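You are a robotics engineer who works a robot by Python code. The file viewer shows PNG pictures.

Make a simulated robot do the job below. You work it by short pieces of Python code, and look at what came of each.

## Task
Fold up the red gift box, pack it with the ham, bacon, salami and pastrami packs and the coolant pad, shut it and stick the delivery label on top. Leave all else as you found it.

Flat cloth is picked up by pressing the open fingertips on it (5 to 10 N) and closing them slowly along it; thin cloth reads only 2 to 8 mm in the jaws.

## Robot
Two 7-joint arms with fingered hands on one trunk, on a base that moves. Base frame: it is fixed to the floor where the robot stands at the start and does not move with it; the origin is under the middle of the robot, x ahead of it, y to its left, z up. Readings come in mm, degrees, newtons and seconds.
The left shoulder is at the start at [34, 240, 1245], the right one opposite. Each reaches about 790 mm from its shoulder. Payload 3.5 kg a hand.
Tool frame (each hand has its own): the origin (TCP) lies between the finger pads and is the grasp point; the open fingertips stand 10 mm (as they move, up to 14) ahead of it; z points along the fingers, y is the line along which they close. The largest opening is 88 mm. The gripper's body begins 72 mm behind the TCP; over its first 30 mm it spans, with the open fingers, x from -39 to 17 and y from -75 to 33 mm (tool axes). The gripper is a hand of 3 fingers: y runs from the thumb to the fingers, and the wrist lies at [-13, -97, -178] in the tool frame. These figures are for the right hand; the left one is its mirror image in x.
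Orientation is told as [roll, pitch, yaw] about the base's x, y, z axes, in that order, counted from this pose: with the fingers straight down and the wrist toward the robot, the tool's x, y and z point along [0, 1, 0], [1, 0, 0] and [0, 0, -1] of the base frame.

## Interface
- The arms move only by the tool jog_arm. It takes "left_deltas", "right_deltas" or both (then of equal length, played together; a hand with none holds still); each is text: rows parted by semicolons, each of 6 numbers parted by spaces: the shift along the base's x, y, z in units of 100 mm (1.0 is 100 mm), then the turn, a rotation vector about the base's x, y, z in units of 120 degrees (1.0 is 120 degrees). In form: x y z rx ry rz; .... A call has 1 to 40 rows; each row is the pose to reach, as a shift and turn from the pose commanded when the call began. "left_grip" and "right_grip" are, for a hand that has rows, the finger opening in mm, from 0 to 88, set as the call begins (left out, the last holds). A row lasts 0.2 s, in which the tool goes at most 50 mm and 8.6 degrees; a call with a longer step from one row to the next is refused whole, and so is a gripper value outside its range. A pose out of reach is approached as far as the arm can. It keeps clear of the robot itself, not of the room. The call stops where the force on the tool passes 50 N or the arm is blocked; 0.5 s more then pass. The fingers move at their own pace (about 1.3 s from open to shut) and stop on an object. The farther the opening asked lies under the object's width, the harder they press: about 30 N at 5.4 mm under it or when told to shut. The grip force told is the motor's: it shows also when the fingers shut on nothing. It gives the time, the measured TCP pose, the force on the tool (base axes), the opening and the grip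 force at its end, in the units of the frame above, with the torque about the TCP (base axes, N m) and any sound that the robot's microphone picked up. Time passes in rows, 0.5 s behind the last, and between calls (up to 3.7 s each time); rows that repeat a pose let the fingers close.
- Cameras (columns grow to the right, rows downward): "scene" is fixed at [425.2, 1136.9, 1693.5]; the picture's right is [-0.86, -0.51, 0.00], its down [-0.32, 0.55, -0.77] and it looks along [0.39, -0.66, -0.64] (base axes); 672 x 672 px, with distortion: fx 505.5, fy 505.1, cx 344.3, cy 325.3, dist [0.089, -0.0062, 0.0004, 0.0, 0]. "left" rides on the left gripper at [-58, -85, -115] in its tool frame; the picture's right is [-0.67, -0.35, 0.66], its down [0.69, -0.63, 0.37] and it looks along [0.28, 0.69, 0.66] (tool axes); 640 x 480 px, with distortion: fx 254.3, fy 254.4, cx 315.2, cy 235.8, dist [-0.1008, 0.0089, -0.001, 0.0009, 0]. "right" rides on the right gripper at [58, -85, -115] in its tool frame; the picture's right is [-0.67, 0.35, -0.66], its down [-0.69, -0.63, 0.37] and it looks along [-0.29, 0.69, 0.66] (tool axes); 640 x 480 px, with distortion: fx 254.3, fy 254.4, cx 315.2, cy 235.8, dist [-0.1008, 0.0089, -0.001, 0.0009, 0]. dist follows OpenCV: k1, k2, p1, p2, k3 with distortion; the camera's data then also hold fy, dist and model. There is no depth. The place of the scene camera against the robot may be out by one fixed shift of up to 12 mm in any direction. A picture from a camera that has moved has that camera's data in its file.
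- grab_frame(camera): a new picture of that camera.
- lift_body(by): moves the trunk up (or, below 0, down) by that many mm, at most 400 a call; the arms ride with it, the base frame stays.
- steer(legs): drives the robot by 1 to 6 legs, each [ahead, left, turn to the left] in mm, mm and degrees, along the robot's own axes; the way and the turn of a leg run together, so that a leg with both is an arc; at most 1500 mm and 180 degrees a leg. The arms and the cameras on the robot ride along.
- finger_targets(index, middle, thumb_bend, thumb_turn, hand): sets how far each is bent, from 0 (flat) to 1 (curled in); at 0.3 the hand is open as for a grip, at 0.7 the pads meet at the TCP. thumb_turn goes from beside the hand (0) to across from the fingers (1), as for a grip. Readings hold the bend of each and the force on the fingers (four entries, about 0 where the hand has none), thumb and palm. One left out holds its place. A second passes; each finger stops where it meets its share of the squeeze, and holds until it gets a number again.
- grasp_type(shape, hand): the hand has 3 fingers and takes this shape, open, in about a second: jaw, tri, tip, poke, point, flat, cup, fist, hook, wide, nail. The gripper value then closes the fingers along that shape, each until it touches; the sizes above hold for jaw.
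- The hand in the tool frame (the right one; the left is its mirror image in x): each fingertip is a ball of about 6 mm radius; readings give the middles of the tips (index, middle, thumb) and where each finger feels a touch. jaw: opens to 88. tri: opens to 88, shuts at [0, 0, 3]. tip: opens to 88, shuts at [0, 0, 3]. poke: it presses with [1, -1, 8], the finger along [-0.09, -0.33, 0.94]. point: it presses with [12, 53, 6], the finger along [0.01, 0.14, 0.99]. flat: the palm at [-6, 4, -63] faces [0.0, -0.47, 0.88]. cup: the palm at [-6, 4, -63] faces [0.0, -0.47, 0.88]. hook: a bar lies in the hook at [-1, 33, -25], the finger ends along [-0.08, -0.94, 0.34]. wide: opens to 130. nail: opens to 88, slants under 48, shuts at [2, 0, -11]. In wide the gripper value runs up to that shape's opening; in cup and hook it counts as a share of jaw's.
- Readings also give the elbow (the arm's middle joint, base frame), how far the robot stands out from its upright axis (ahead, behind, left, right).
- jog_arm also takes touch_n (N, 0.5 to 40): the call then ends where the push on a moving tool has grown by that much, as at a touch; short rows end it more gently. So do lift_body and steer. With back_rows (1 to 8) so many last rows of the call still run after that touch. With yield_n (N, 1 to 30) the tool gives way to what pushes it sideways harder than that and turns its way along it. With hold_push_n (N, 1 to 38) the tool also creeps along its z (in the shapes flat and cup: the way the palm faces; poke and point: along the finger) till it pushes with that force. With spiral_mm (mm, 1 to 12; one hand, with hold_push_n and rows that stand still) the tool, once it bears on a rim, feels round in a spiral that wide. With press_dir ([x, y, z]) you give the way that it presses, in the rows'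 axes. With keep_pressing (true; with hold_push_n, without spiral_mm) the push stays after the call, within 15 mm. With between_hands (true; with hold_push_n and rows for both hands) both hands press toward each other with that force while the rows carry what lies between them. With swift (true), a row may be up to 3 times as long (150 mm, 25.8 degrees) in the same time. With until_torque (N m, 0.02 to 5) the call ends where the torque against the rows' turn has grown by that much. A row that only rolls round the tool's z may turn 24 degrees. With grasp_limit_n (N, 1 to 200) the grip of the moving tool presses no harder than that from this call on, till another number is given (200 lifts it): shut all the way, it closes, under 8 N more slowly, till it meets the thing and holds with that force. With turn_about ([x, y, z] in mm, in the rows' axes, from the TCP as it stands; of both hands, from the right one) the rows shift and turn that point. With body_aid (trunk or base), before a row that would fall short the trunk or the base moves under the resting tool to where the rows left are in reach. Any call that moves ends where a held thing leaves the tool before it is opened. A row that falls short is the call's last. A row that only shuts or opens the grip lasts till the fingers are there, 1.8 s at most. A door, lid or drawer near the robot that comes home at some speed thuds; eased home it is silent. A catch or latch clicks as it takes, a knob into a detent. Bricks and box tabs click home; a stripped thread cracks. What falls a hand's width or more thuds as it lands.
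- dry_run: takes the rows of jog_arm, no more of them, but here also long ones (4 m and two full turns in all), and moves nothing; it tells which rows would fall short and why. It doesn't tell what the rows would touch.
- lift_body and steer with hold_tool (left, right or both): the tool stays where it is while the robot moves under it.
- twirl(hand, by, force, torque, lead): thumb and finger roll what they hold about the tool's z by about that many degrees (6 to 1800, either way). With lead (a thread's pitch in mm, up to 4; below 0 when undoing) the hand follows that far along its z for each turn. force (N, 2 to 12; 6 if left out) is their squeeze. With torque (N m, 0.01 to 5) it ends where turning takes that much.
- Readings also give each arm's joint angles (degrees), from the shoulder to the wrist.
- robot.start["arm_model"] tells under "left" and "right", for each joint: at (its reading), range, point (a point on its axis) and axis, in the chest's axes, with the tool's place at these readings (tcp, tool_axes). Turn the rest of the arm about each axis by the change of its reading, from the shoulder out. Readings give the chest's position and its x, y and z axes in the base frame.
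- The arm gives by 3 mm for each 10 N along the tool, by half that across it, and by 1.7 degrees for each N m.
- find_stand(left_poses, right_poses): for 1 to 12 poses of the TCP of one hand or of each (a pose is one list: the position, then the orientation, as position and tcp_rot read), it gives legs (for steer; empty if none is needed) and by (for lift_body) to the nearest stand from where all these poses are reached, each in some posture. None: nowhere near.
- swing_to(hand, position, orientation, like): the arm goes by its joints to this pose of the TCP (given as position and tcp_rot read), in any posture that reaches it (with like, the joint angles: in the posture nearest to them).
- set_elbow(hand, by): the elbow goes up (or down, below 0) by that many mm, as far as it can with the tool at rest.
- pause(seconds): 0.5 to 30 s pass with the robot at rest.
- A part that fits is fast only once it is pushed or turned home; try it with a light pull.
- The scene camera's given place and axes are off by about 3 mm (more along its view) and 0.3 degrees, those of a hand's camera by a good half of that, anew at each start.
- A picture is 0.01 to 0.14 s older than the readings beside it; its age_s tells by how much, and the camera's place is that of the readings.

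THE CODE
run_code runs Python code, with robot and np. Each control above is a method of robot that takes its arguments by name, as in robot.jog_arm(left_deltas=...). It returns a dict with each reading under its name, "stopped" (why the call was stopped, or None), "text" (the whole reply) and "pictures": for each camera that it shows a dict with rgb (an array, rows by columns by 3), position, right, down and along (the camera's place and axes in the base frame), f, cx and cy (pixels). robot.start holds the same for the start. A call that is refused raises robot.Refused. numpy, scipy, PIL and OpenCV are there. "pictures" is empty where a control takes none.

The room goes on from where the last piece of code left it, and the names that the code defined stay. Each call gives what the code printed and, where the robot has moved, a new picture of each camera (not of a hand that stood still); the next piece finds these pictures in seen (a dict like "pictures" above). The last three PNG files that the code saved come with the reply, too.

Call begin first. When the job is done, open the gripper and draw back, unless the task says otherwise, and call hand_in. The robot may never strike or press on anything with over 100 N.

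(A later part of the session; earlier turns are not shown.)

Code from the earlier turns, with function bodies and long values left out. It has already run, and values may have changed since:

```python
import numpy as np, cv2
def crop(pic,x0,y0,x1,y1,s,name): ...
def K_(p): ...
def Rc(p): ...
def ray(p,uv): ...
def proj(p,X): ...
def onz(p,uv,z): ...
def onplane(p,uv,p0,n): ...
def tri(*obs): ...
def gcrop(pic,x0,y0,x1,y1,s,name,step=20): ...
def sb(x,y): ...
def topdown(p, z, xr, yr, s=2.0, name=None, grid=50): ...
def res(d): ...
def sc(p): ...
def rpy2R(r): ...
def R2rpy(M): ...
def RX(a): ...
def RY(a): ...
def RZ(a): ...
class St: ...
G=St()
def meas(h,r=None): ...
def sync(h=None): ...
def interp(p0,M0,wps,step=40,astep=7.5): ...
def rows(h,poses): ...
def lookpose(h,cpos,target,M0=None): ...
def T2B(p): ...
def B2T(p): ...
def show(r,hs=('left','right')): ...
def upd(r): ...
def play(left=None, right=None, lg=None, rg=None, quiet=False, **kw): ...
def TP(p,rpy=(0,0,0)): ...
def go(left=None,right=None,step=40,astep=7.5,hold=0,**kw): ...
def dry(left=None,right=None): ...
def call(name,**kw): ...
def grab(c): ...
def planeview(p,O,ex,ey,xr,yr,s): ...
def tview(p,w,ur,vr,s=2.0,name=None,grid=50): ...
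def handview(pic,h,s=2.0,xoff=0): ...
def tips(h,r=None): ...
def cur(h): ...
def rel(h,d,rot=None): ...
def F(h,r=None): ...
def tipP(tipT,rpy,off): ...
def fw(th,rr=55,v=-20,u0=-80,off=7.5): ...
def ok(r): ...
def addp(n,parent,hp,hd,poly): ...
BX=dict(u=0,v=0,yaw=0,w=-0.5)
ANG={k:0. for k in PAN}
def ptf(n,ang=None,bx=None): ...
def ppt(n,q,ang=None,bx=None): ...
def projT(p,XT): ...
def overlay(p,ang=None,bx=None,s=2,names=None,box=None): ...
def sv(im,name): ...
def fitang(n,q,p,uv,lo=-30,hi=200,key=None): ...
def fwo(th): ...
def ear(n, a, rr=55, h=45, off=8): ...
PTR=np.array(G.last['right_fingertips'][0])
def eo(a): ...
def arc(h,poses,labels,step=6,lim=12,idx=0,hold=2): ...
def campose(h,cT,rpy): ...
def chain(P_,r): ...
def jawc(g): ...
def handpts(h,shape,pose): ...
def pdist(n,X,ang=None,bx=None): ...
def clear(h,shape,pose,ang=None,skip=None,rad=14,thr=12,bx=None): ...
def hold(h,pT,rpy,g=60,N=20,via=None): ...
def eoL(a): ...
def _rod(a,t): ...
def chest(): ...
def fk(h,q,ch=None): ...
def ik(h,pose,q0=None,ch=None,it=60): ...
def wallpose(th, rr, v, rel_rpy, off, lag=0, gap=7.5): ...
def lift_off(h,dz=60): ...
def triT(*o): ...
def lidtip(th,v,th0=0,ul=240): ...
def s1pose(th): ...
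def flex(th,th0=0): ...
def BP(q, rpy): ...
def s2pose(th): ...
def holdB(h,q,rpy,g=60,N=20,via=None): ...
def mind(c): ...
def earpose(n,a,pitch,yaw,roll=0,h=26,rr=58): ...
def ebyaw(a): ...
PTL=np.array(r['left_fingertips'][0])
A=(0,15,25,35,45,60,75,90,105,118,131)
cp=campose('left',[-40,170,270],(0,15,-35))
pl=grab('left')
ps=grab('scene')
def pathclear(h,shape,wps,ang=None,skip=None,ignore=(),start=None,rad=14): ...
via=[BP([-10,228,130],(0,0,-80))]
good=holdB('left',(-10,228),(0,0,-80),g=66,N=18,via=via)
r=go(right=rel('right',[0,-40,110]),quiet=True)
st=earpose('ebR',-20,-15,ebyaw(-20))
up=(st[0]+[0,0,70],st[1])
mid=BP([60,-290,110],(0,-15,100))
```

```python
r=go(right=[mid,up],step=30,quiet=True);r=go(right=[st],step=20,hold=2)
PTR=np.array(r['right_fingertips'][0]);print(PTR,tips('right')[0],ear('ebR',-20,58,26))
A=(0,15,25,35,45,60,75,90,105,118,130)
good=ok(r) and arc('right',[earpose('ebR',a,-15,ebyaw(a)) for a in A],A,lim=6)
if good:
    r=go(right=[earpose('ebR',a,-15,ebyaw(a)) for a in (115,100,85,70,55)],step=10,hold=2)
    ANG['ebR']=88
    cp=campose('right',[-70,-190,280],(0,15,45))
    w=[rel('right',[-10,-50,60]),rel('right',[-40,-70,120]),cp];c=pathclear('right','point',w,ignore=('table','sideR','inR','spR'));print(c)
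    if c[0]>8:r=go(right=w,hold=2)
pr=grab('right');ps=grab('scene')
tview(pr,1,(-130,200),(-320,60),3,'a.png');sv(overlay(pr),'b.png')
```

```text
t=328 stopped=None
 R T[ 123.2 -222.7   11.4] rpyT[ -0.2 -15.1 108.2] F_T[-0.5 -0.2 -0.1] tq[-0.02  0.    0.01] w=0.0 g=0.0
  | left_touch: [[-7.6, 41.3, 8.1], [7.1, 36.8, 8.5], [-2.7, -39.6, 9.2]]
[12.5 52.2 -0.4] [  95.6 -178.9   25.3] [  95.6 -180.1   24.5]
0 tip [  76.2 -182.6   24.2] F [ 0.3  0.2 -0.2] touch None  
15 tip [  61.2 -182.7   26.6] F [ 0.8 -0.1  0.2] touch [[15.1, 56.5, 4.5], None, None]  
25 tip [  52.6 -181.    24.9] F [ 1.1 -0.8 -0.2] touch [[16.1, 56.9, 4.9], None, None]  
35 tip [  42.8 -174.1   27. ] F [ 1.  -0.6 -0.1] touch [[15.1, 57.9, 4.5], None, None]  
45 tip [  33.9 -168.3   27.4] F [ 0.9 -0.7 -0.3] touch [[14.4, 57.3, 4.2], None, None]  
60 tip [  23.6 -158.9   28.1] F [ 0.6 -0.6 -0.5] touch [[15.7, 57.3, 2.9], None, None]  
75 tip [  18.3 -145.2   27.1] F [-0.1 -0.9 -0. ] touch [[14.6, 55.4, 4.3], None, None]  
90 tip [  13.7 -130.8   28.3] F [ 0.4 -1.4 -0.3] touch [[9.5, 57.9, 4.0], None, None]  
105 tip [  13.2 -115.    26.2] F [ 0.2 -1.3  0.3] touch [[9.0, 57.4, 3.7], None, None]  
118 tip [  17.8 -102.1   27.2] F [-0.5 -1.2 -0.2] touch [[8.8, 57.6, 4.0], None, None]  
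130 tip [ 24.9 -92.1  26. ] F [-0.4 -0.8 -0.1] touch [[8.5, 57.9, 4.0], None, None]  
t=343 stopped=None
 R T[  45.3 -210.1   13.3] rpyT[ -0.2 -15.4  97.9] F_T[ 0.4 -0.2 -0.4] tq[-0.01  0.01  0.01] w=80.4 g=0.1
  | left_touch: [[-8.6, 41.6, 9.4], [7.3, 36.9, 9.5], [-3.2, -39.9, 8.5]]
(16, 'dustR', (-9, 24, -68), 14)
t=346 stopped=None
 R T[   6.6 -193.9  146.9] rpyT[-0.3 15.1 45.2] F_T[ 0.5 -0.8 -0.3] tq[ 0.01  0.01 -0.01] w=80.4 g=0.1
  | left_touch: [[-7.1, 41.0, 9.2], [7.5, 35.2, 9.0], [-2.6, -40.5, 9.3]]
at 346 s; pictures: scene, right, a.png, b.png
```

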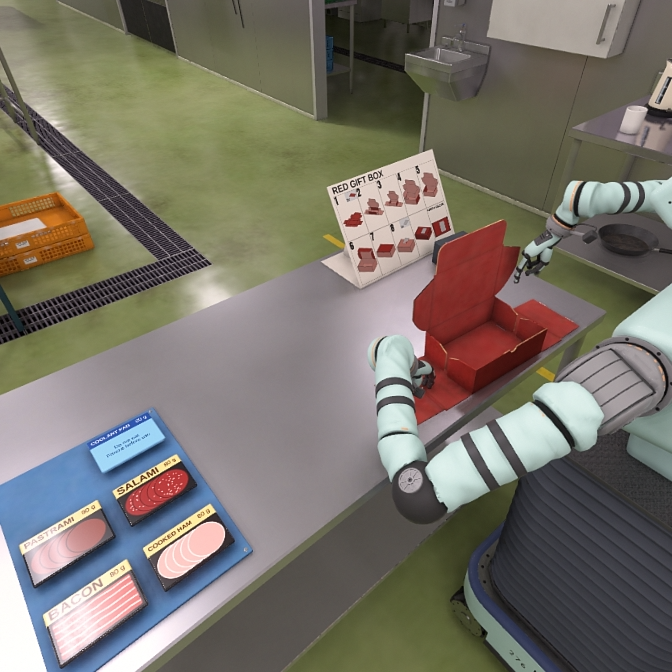

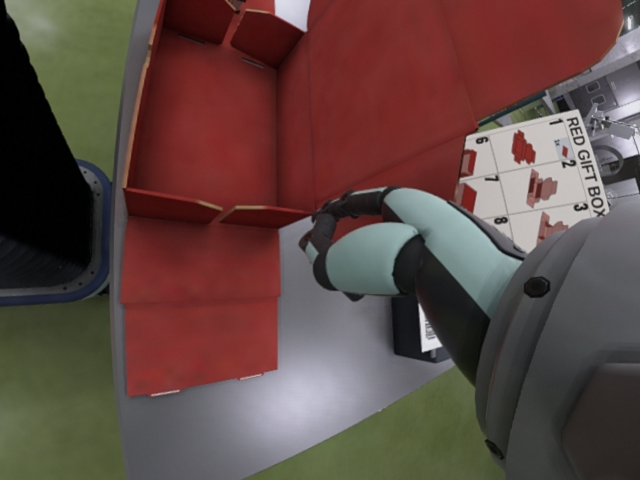

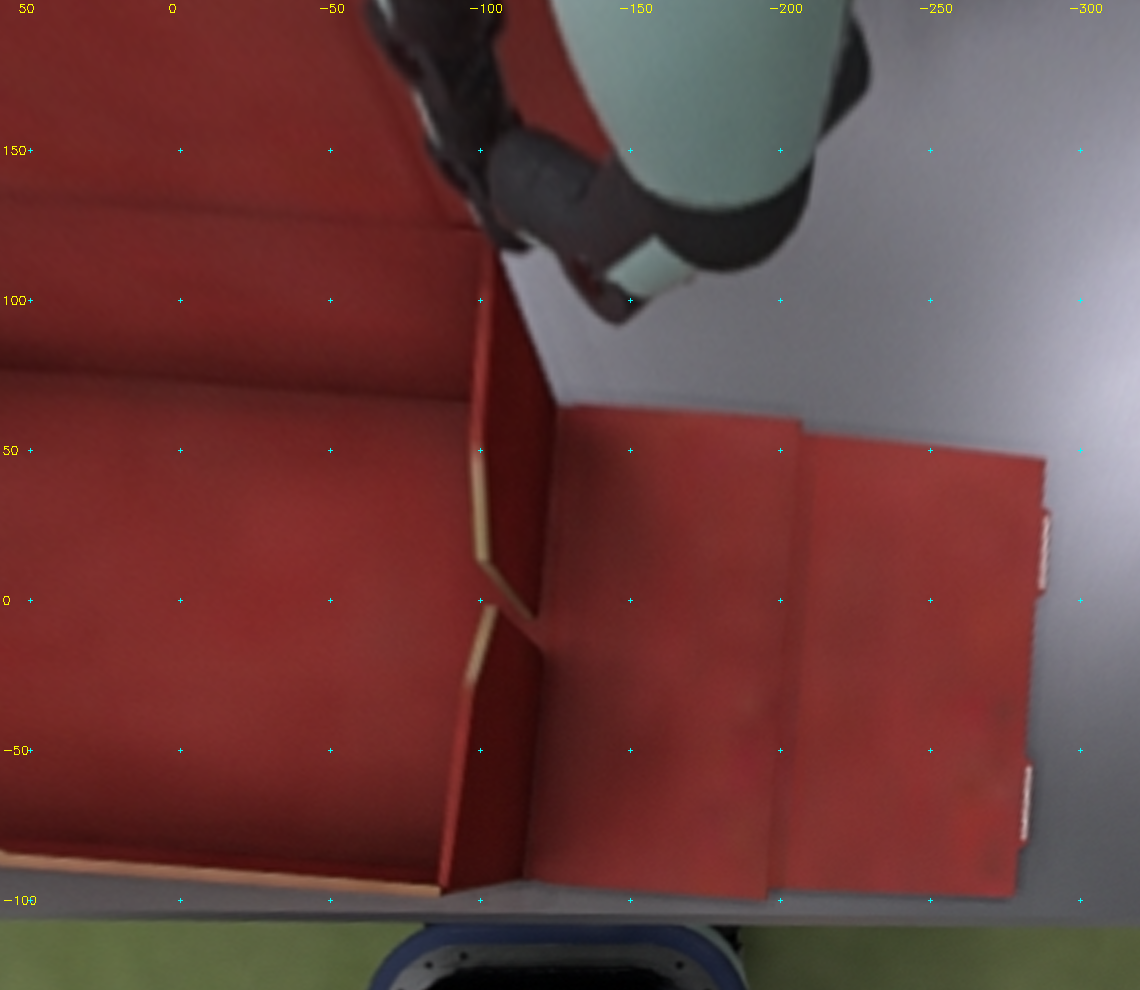

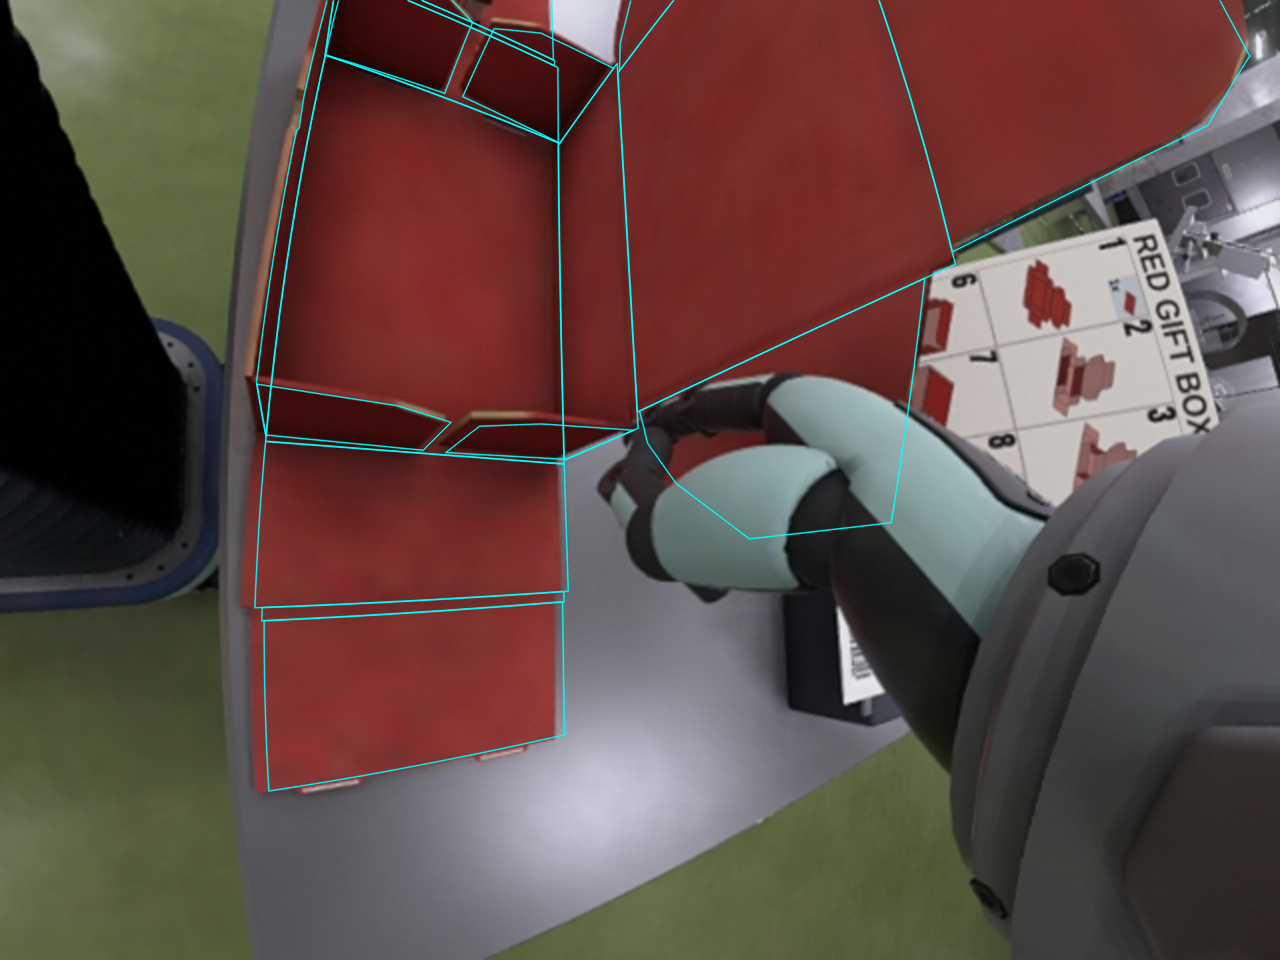

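```python
ANG.update(ebR=91,efR=87);BX.update(u=-2,v=-1,yaw=-4.1)
lift_off('left',120)
r=go(right=TP([-40,-280,170],(0,0,50)),quiet=True)
r=call('steer',legs=[[-65,0,0]])
r=call('lift_body',by=90)
print(B2T([*r['robot x, y, heading'][:2],0]),B2T(r['chest position']))
via=[BP([0,45,150],(0,0,-75))];w=via+[BP([0,45,24],(0,0,-75))]
c=pathclear('left',60,w,ignore=('base','table'));print(c)
if c[0]>6: good=holdB('left',(0,45),(0,0,-75),g=60,N=7,via=via)
```

```text
t=351 stopped=None
 L T[-63.7 224.6 124.5] rpyT[  0.   -0.1 -83.8] F_T[-0.1  1.  -1.3] tq[-0.02 -0.02 -0.01] w=66.6 g=0.0
 R T[-107.  -279.9  172. ] rpyT[-0.2 -0.1 50.3] F_T[-0.2 -0.3  0.3] tq[-0.04  0.03  0.04] w=80.4 g=0.1
t=353 stopped=None
 L T[-62.9 224.6 212.4] rpyT[ -0.2   0.1 -83.9] F_T[0.4 0.  0.6] tq[ 0.02 -0.03  0.02] w=66.6 g=0.0
 R T[-105.5 -280.8  259.7] rpyT[ 0.   0.  50.3] F_T[ 0.2 -0.7  0.4] tq[ 0.01  0.01 -0.02] w=80.4 g=0.0
[-468.8    2.1 -822. ] [-478.7    0.3  406.1]
(99, None, None)
t=360 stopped=None
 L T[ 0.1 42.9 11.9] rpyT[  0.   -0.2 -79.2] F_T[ 0.6 -0.6  6.3] tq[ 0.04  0.04 -0.02] w=51.1 g=1.1
  | left_touch: [[-8.1, 35.2, 10.4], -, [-3.9, -33.1, 9.4]]
[[ 0.9 11.6  8.3]
 [15.8  9.5  9.1]
 [-6.1 73.   9.6]] [-207.6  345.   228.8]
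at 360 s; pictures: scene, right, left
```

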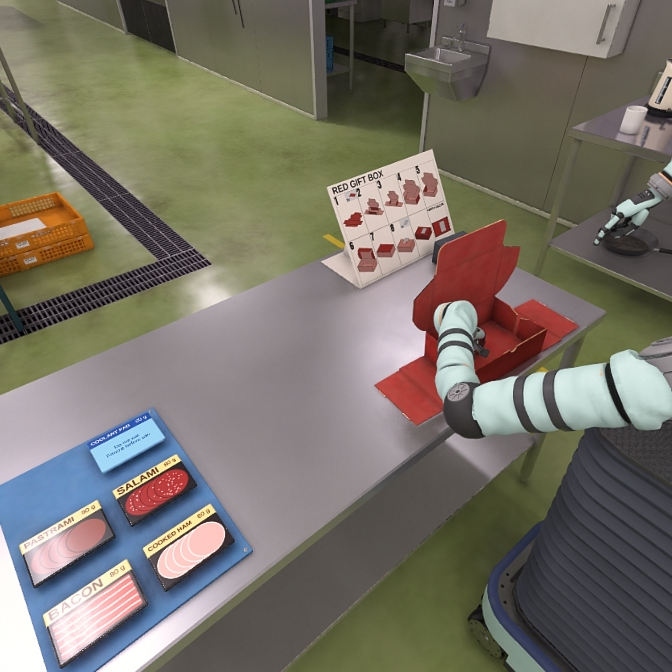

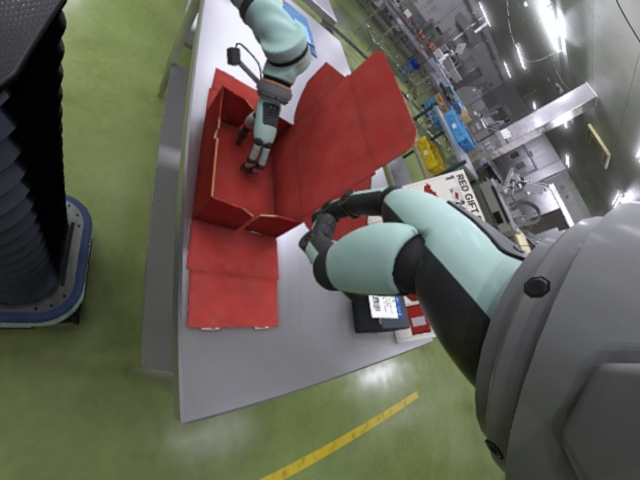

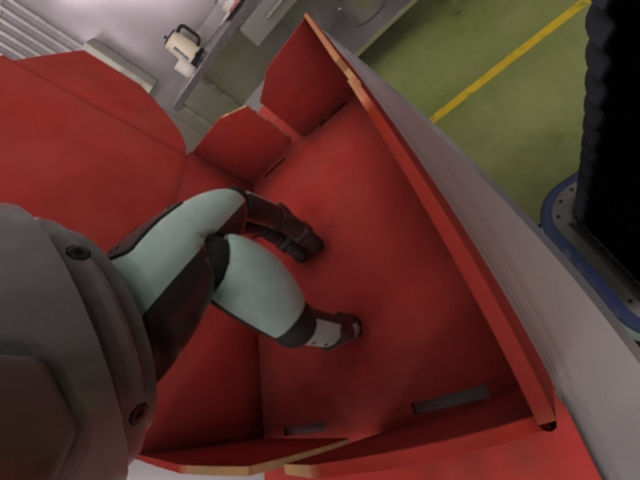

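```python
sync('left')
r=go(left=rel('left',[-45,0,0]),step=4,hold=2,hold_push_n=7)
r=go(left=G.cmd['left'],hold=8,hold_push_n=18,keep_pressing=True)
upd(robot.grasp_type(shape='nail',hand='right'))
r=go(right=G.cmd['right'],rg=44,hold=2,quiet=True)
r=upd(robot.finger_targets(index=0.95,hand='right'))
r=go(right=TP([-100,-260,180],(0,5,60)),hold=2,quiet=True);print(r['right_fingertips'])
THR=np.array(r['right_fingertips'][2])
pr=grab('right');tview(pr,1,(-170,100),(-320,60),3,'a.png');BX['u']-=45;sv(overlay(pr),'b.png')
```

```text
t=363 stopped=None
 L T[-43.9  43.9  10.1] rpyT[  0.2  -0.3 -79.1] F_T[2.6 0.4 7.9] tq[-0.04 -0.03  0.04] w=57.9 g=0.4
  | left_touch: [[-7.8, 38.7, 9.5], [6.7, 34.4, 10.2], [-2.3, -39.3, 8.5]]
t=365 stopped=None
 L T[-43.7  43.4   9.9] rpyT[  0.2  -0.4 -79.1] F_T[ 0.8  1.  17.4] tq[0.05 0.06 0.02] w=57.5 g=1.0
  | left_touch: [[-7.7, 38.7, 8.2], [6.4, 34.6, 9.1], [-2.3, -40.2, 9.3]]
[[4.3, -10.5, -41.0], [-7.8, -2.6, -39.0], [-0.2, -28.8, -11.3]]
at 371 s; pictures: scene, right, left, a.png, b.png
```

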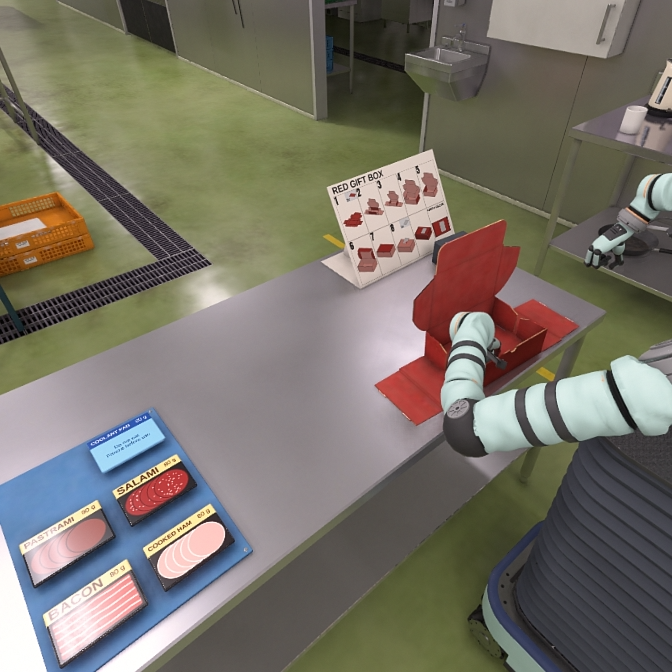

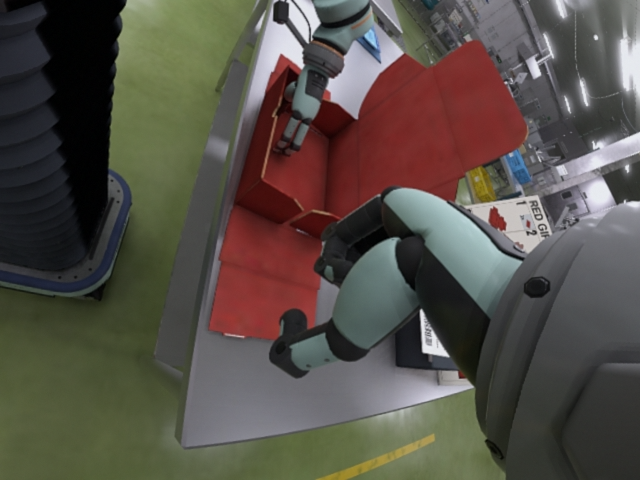

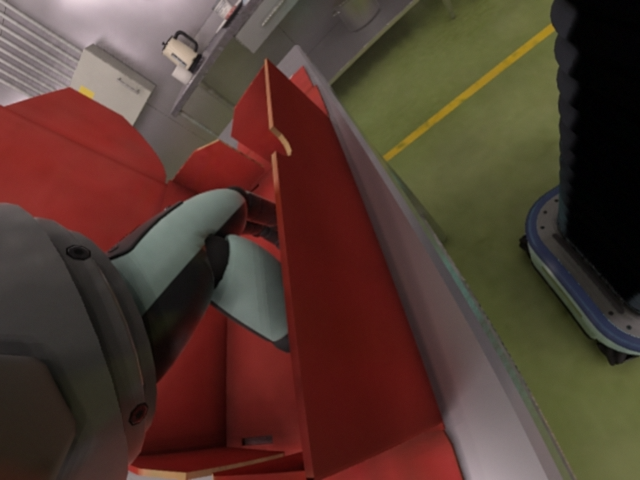

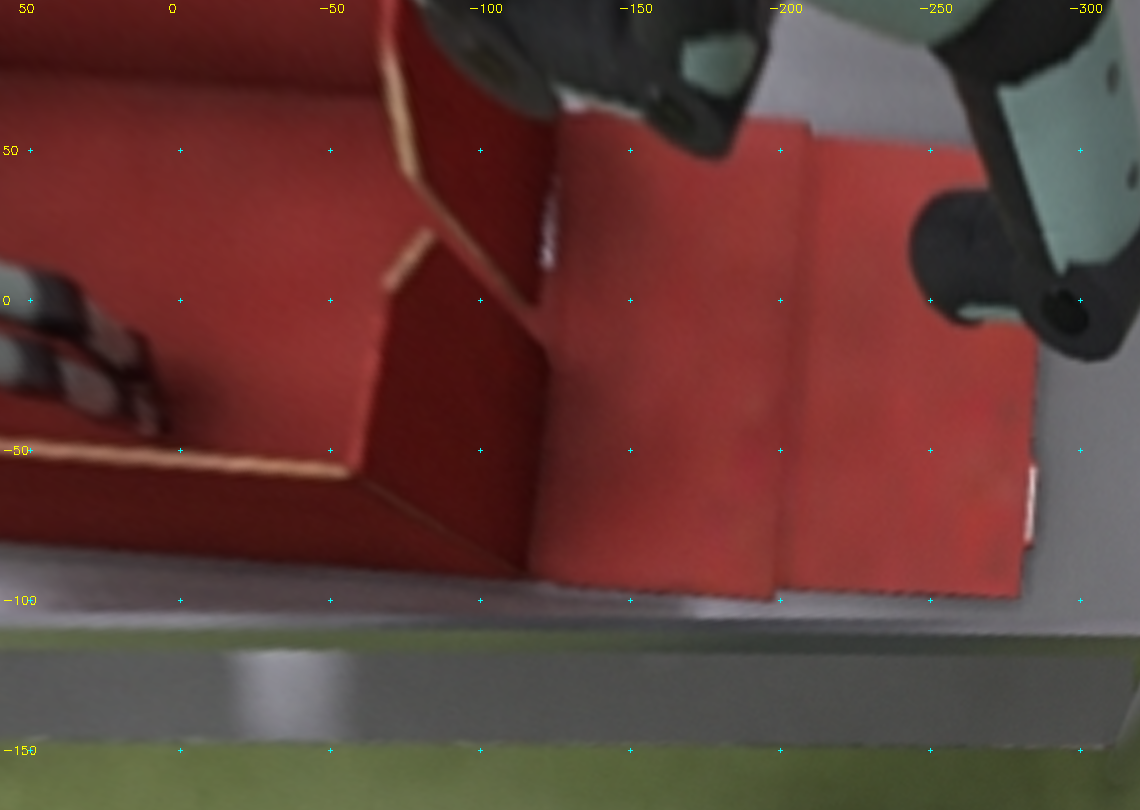

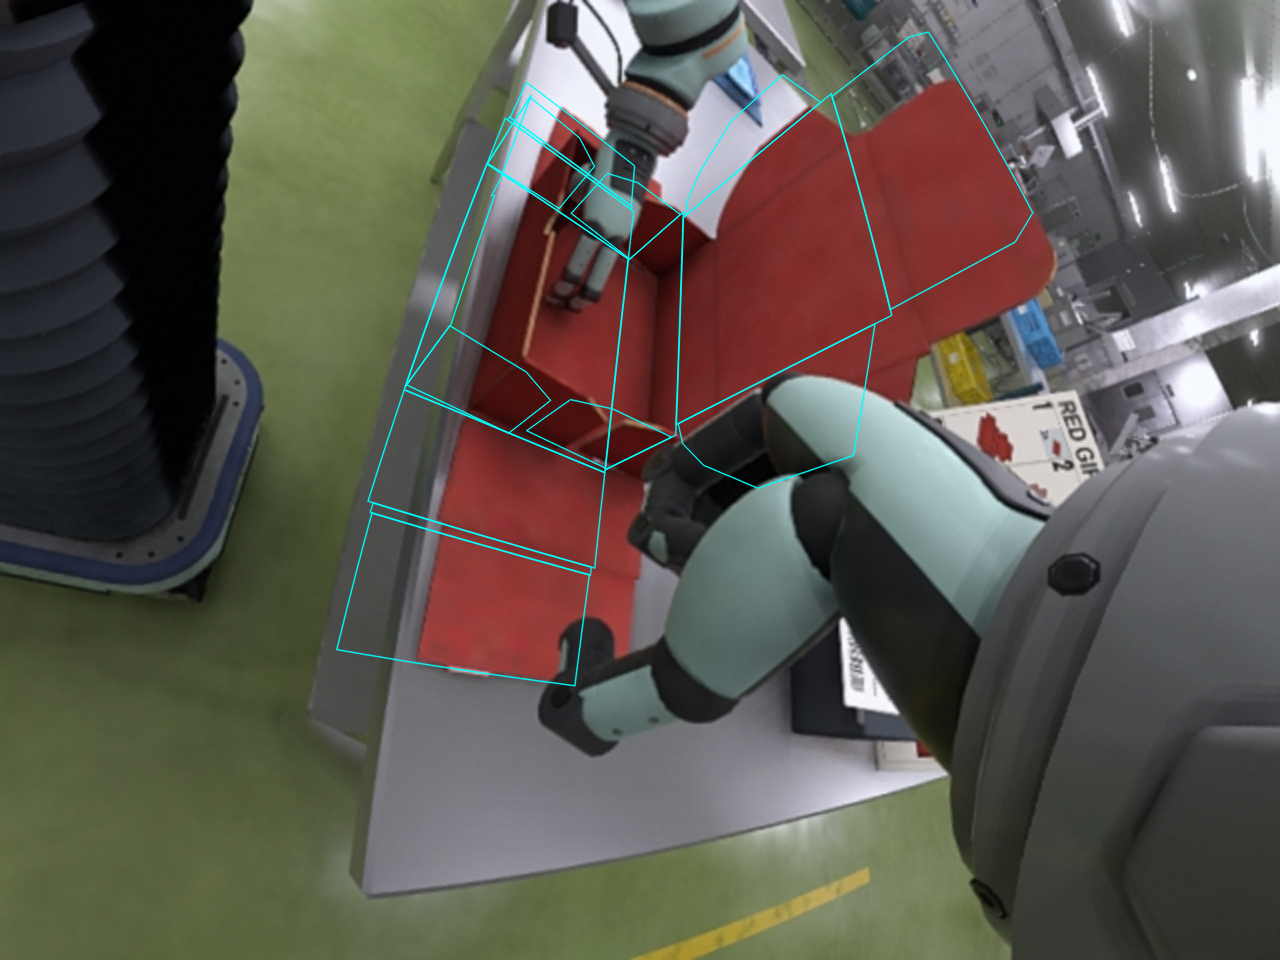

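```python
BX['u']+=45
lift_off('left',14)
Mp=RY(14)@rpy2R((0,0,-87))
p1=BP([-50,0,15],Mp);p2=BP([-69,0,14],Mp)
r=go(left=BP([-35,10,22],(0,0,-80)),lg=84,hold=3,quiet=True)
print(pathclear('left',84,[p1],ignore=('base','table')),clear('left',84,p2,thr=10))
r=go(left=p1,step=10);print(tips('left'))
r=go(left=BP([-115,0,14],Mp),step=5,touch_n=4,hold=2);print(tips('left'))
pr=grab('right');tview(pr,1,(-170,100),(-320,60),3,'a.png')
```

```text
(19, 'front', (3, -39, -37), 0) {'base': (1, (-9, 48, 3)), 'front': (0, (0, -48, 1)), 'table': (4, (-9, 48, 3))}
t=374 stopped=None
 L T[-50.8   4.8  14.8] rpyT[-14.1   0.9 -91.1] F_T[ 0.3 -0.9 -0.8] tq[ 0.02  0.04 -0.01] w=78.2 g=0.0
[[-57.7 -43.1  11.8]
 [-43.3 -43.7   8.9]
 [-49.2  52.8  14.9]]
t=377 stopped=stopped in row 12 (left hand): the force on the tool changed by as much as was asked; the commanded pose now lies on the row's line, as far along as the tool got
 L T[-99.4   7.1  14.3] rpyT[-14.    0.6 -91.1] F_T[-0.5  0.2  0.7] tq[-0.06 -0.    0.  ] w=78.0 g=0.0
  | left_touch: [-, [12.0, 50.0, 9.9], -]
[[-106.2  -40.8   11.6]
 [ -91.9  -41.4    8.7]
 [ -97.8   55.1   14.1]]
at 377 s; pictures: scene, left, a.png
```

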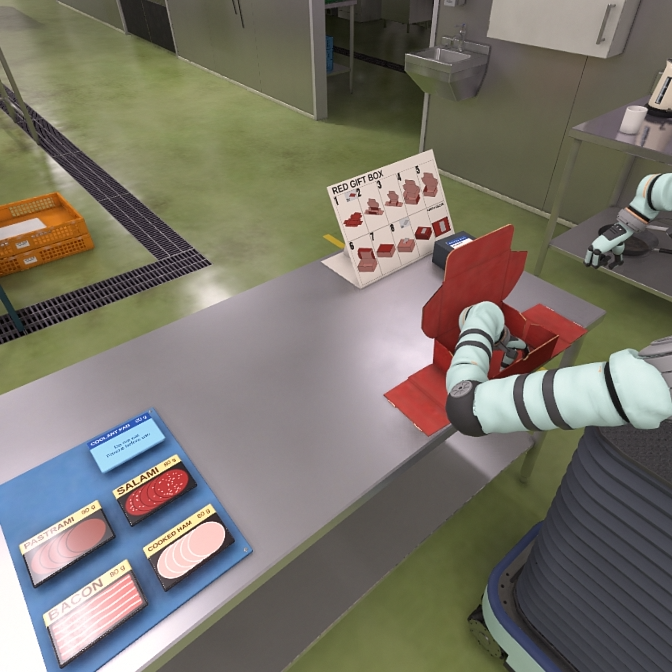

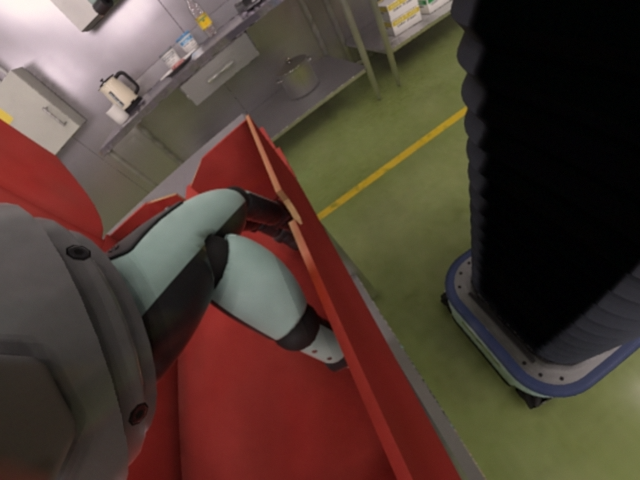

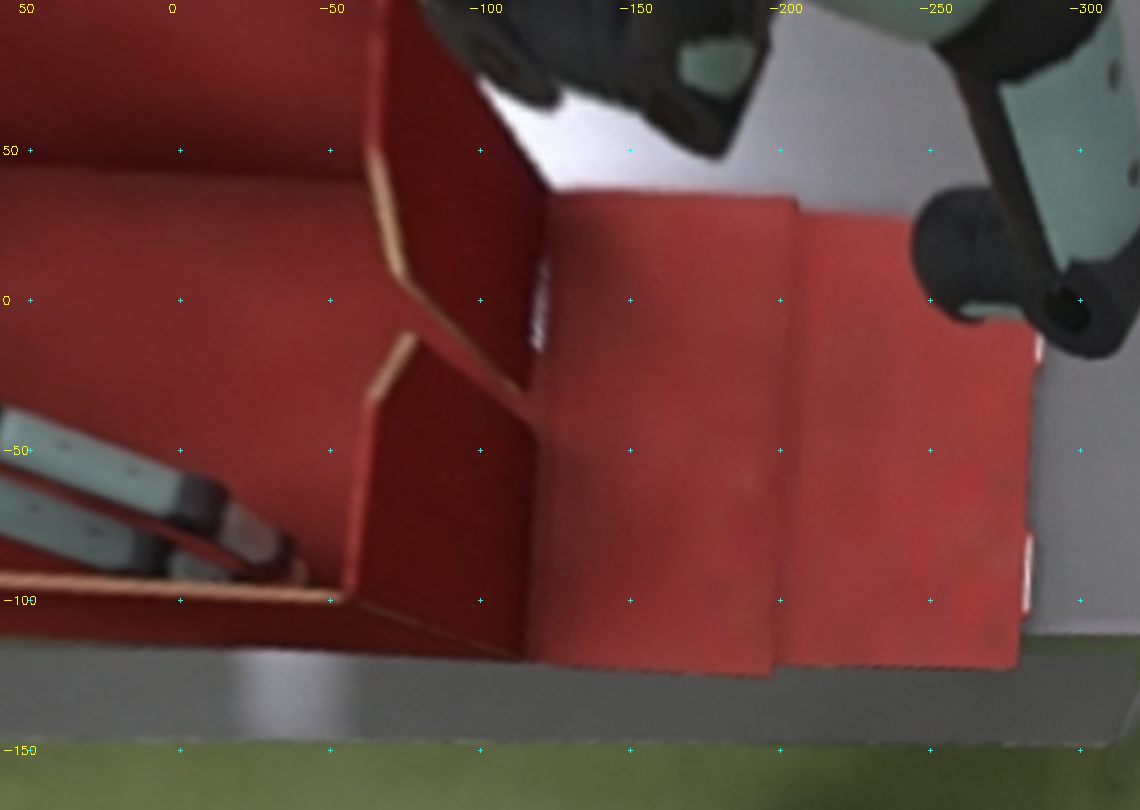

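```python
r=go(left=rel('left',[0,0,6]),step=5,quiet=True)
r=go(left=rel('left',[-25,0,0]),step=4,touch_n=4,hold=2);print(tips('left'))
r=go(left=rel('left',[25,0,10]),step=10,quiet=True)
pr=grab('right');tview(pr,1,(-170,100),(-320,160),2.5,'a.png')
```

```text
t=380 stopped=None
 L T[-124.3    7.7   19.3] rpyT[-13.8   0.8 -91.1] F_T[0.5 0.8 0.2] tq[-0.04 -0.03 -0.01] w=78.3 g=0.1
[[-130.4  -40.5   17.1]
 [-116.3  -41.    13.7]
 [-122.7   55.7   19.3]]
at 381 s; pictures: scene, left, a.png
```

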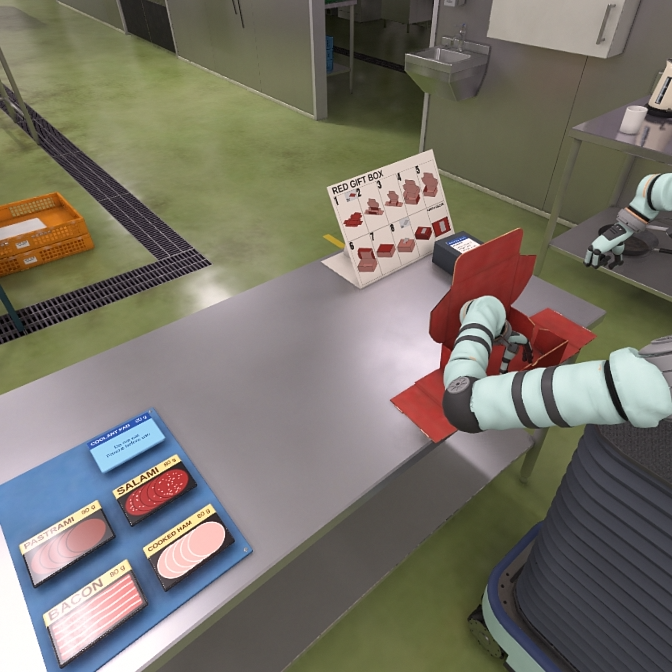

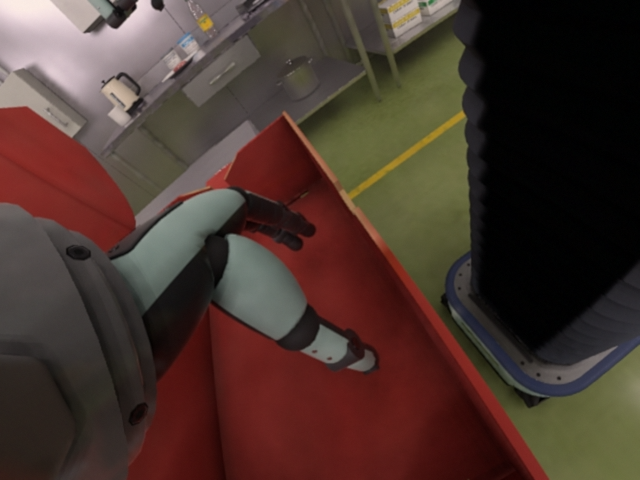

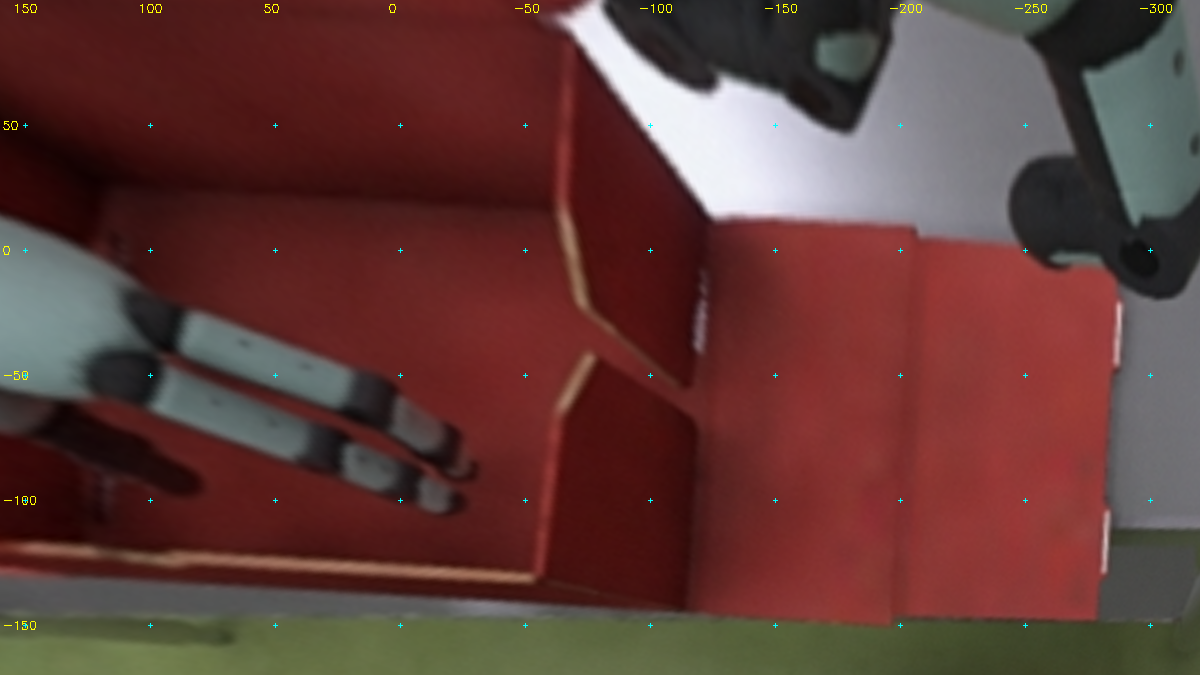

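```python
BX.update(u=-56.5,v=-1,yaw=-3.5)
good=holdB('left',(5,45),(0,0,-78),g=60,N=20,via=[BP([-20,20,40],(0,0,-82))])
upd(robot.grasp_type(shape='flat',hand='right'))
r=go(right=G.cmd['right'],hold=6,quiet=True);print(r['right_fingertips']);FLATR=np.array(r['right_fingertips'][1])
def sang(S,th,ph): return {'side'+S:th,'sp'+S:ph/2,'in'+S:ph/2}
def sidetip(S,th,ph,ub,rr=52,gap=7.5):
    s=1 if S=='L' else -1
    return ppt('in'+S,[ub,s*(207+rr),-gap],sang(S,th,ph))
def sA(S,th,ph,extra=(0,0,0)):
    s=1 if S=='L' else -1
    ub=np.interp(th,[25,55],[-60,-25]);yaw=np.interp(th,[15,55],[55,85]);pitch=np.interp(th+ph,[20,100,200],[-38,-20,0])
    return tipP(sidetip(S,th,ph,ub)+extra,RZ(BX['yaw'])@rpy2R((0,pitch,-s*yaw)),FLATR*[-s,1,1])
seq=[(0,0),(10,6),(20,12),(30,18),(45,18),(60,18),(75,18),(88,20),(90,45),(90,70),(90,95)]
q=None
for th,ph in seq:
    ps=sA('R',th,ph);q,e,el,wr=ik('right',ps,q)
    print(th,ph,sidetip('R',th,ph,-60),'err %.0f'%e,el,clear('right','flat',ps,sang('R',th,ph),skip=FLATR,rad=30,thr=10))
w=[sA('R',0,0,(-50,-30,120)),sA('R',0,0,(-50,-30,-10)),sA('R',0,0,(0,0,-10))]
print(pathclear('right','flat',w))
dry(right=w+[sA('R',*x) for x in seq])
```

```text
t=387 stopped=None
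 L T[-48.3  41.1   9.5] rpyT[  0.   -0.3 -81.5] F_T[ 0.4 -2.1 16.4] tq[0.15 0.09 0.03] w=44.6 g=0.0
  | left_touch: [[-7.7, 35.3, 8.8], [7.8, 31.2, 10.5], [-3.9, -25.0, 8.9]]
[[-48.2   9.1   6.5]
 [-34.7  11.2   7.3]
 [-52.5  62.7   7.6]] [-220.1  365.1  225.9]
[[9.3, 81.0, -21.1], [-9.3, 88.5, -17.0], [33.4, 48.0, -40.1]]
0 0 [-132.2 -255.9   -8. ] err 0 [-515.9 -415.9  168.2] {'inR': (-1, (-8, 65, -38))}
10 6 [-132.1 -254.6   21.5] err 0 [-527.8 -428.3  181.7] {'inR': (5, (-8, 65, -38))}
20 12 [-131.6 -246.6   50. ] err 0 [-524.1 -453.9  204.5] {}
30 18 [-130.8 -232.5   75.9] err 0 [-494.7 -482.6  229.2] {}
45 18 [-129.3 -208.9  102.4] err 0 [-434.8 -500.1  247.9] {}
60 18 [-127.5 -179.3  122. ] err 0 [-388.9 -502.2  259.9] {}
75 18 [-125.5 -145.6  133.1] err 0 [-373.3 -504.2  269.8] {}
88 20 [-123.5 -113.1  135.2] err 0 [-352.6 -500.7  274.1] {}
90 45 [-121.8  -86.4  125.1] err 0 [-327.  -494.1  279.7] {}
90 70 [-120.9  -70.5  107.2] err 0 [-307.5 -484.8  279. ] {}
90 95 [-120.4  -63.3   84.5] err 0 [-293.5 -475.4  275.8] {'inR': (7, (9, 66, -27))}
(8, 'inR', (-8, 65, -38), 19)
every row is in reach
at 390 s; pictures: scene, right, left
```

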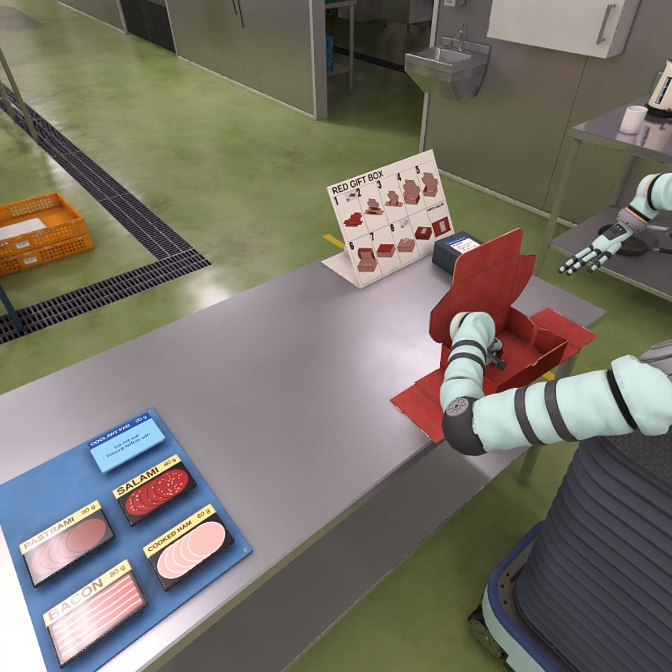

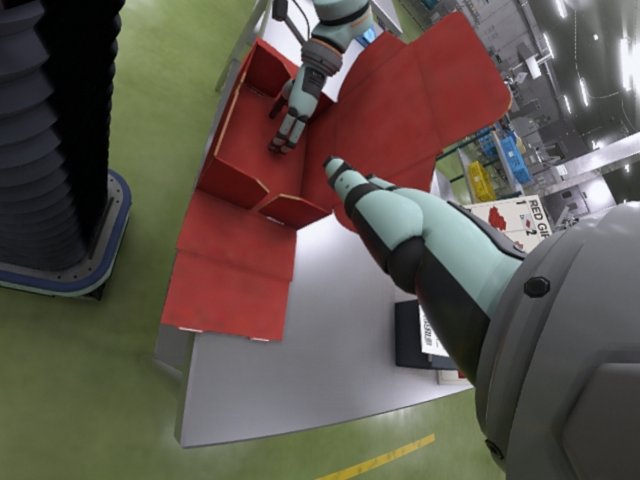

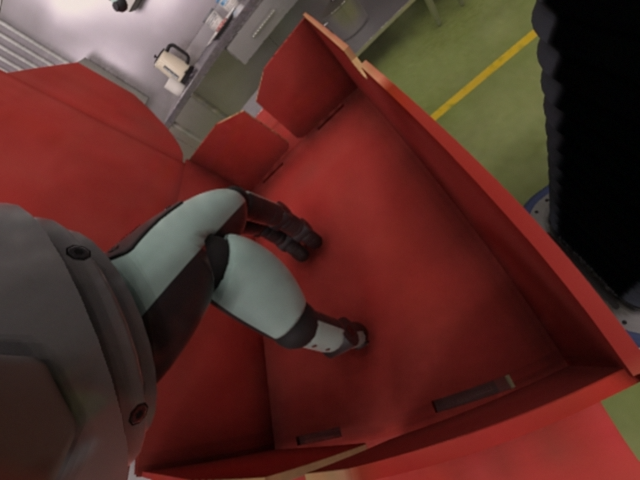

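```python
r=go(right=w[:2],step=30,quiet=True)
if ok(r): r=go(right=w[2],step=8,touch_n=3)
S1=seq[:8]
good=ok(r) and arc('right',[sA('R',*x) for x in S1],S1,idx=1,lim=6,step=8)
pl=grab('left');sv(overlay(pl,sang('R',88,20)),'a.png')
```

```text
t=396 stopped=None
 R T[-175.3 -294.9  -84.7] rpyT[ -0.1 -38.2  51.6] F_T[-0.1  0.4  0.1] tq[ 0.   -0.01  0.01] w=80.7 g=0.0
  | left_touch: [-, [6.7, 36.2, 10.5], [-3.6, -42.1, 8.9]]
(0, 0) tip [-132.4 -255.1   -7.1] F [0.1 0.1 0.2] touch None  
(10, 6) tip [-132.  -251.1   18.2] F [ 0.3 -0.  -0.5] touch [None, [-6.5, 90.1, -17.1], None]  
(20, 12) tip [-130.1 -244.5   55.3] F [-0.1 -0.7 -0.7] touch [None, [-6.5, 96.6, -19.9], None]  
(30, 18) tip [-125.  -230.2   75. ] F [-0.2 -0.3 -1.2] touch [None, [-5.6, 95.5, -14.9], None]  
(45, 18) tip [-105.4 -209.7  103.4] F [-0.1 -0.8 -0.3] touch [None, [-6.2, 95.9, -15.3], None]  
(60, 18) tip [ -93.7 -180.4  123.2] F [-0.2 -1.2  0.1] touch [None, [-6.7, 95.8, -15.4], None]  
(75, 18) tip [ -90.5 -147.7  129.9] F [-0.1 -0.6 -0.1] touch [None, [-4.5, 93.5, -12.4], None]  
(88, 20) tip [ -87.6 -112.7  137.7] F [-0.3 -0.8  0. ] touch [None, [-5.9, 97.3, -16.5], None]
at 409 s; pictures: scene, right, a.png
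```

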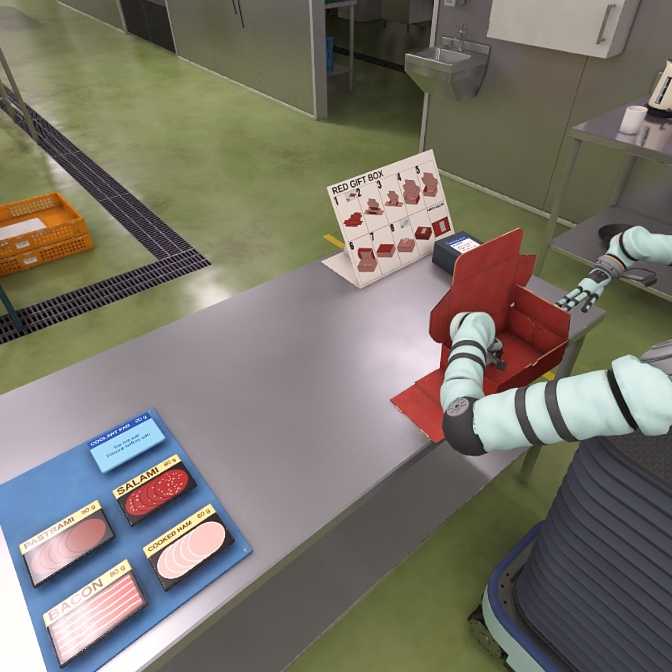

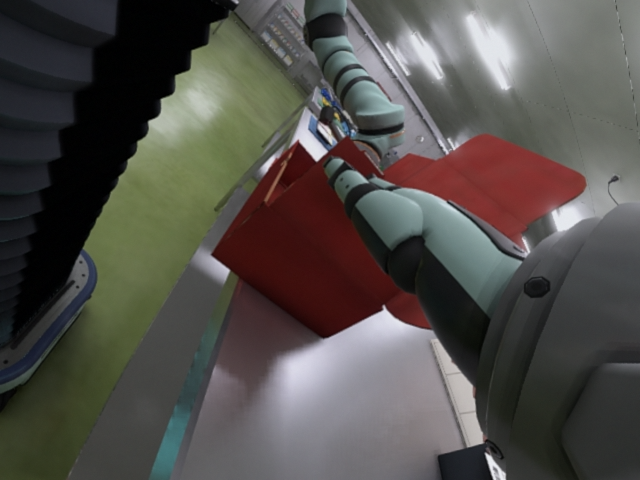

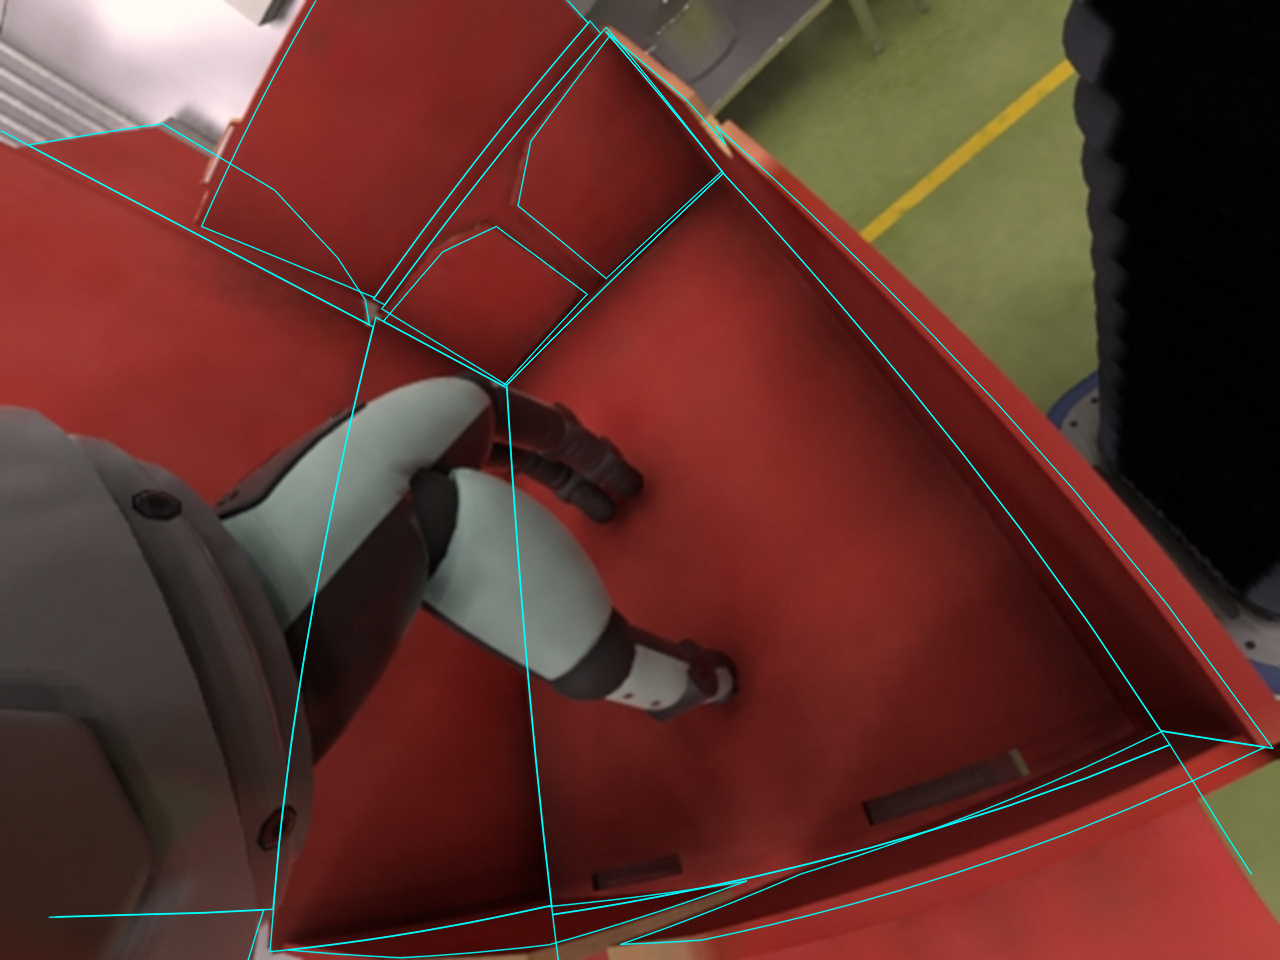

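```python
S2=[(90,35),(90,50),(90,70)]
good=arc('right',[sA('R',*x) for x in S2],S2,idx=1,lim=7,step=6)
pl=grab('left');sv(overlay(pl,sang('R',90,70)),'a.png')
S2=[(90,85),(90,100)]
good=good and arc('right',[sA('R',*x) for x in S2],S2,idx=1,lim=7,step=6)
pl=grab('left');sv(overlay(pl,sang('R',90,100)),'b.png')
pr=grab('right');sv(overlay(pr,sang('R',90,100)),'c.png')
```

```text
(90, 35) tip [-88.2 -94.2 132. ] F [-0.4 -1.7  0.1] touch [None, [-8.1, 94.1, -14.0], None]  
(90, 50) tip [-86.7 -82.6 125.5] F [-0.6 -1.5  1.8] touch [None, [-9.1, 92.4, -14.0], None]  
(90, 70) tip [-85.7 -70.8 108.5] F [ 0.5 -0.9  2. ] touch [None, [-8.6, 90.1, -11.9], None]  
(90, 85) tip [-87.3 -64.6  95.8] F [ 0.3 -0.4  1.6] touch [None, [-9.5, 89.2, -11.4], None]  
(90, 100) tip [-85.5 -62.7  80.6] F [-0.1 -0.2  1.7] touch [None, [-8.8, 88.3, -10.6], None]
at 415 s; pictures: scene, right, a.png, b.png, c.png
```

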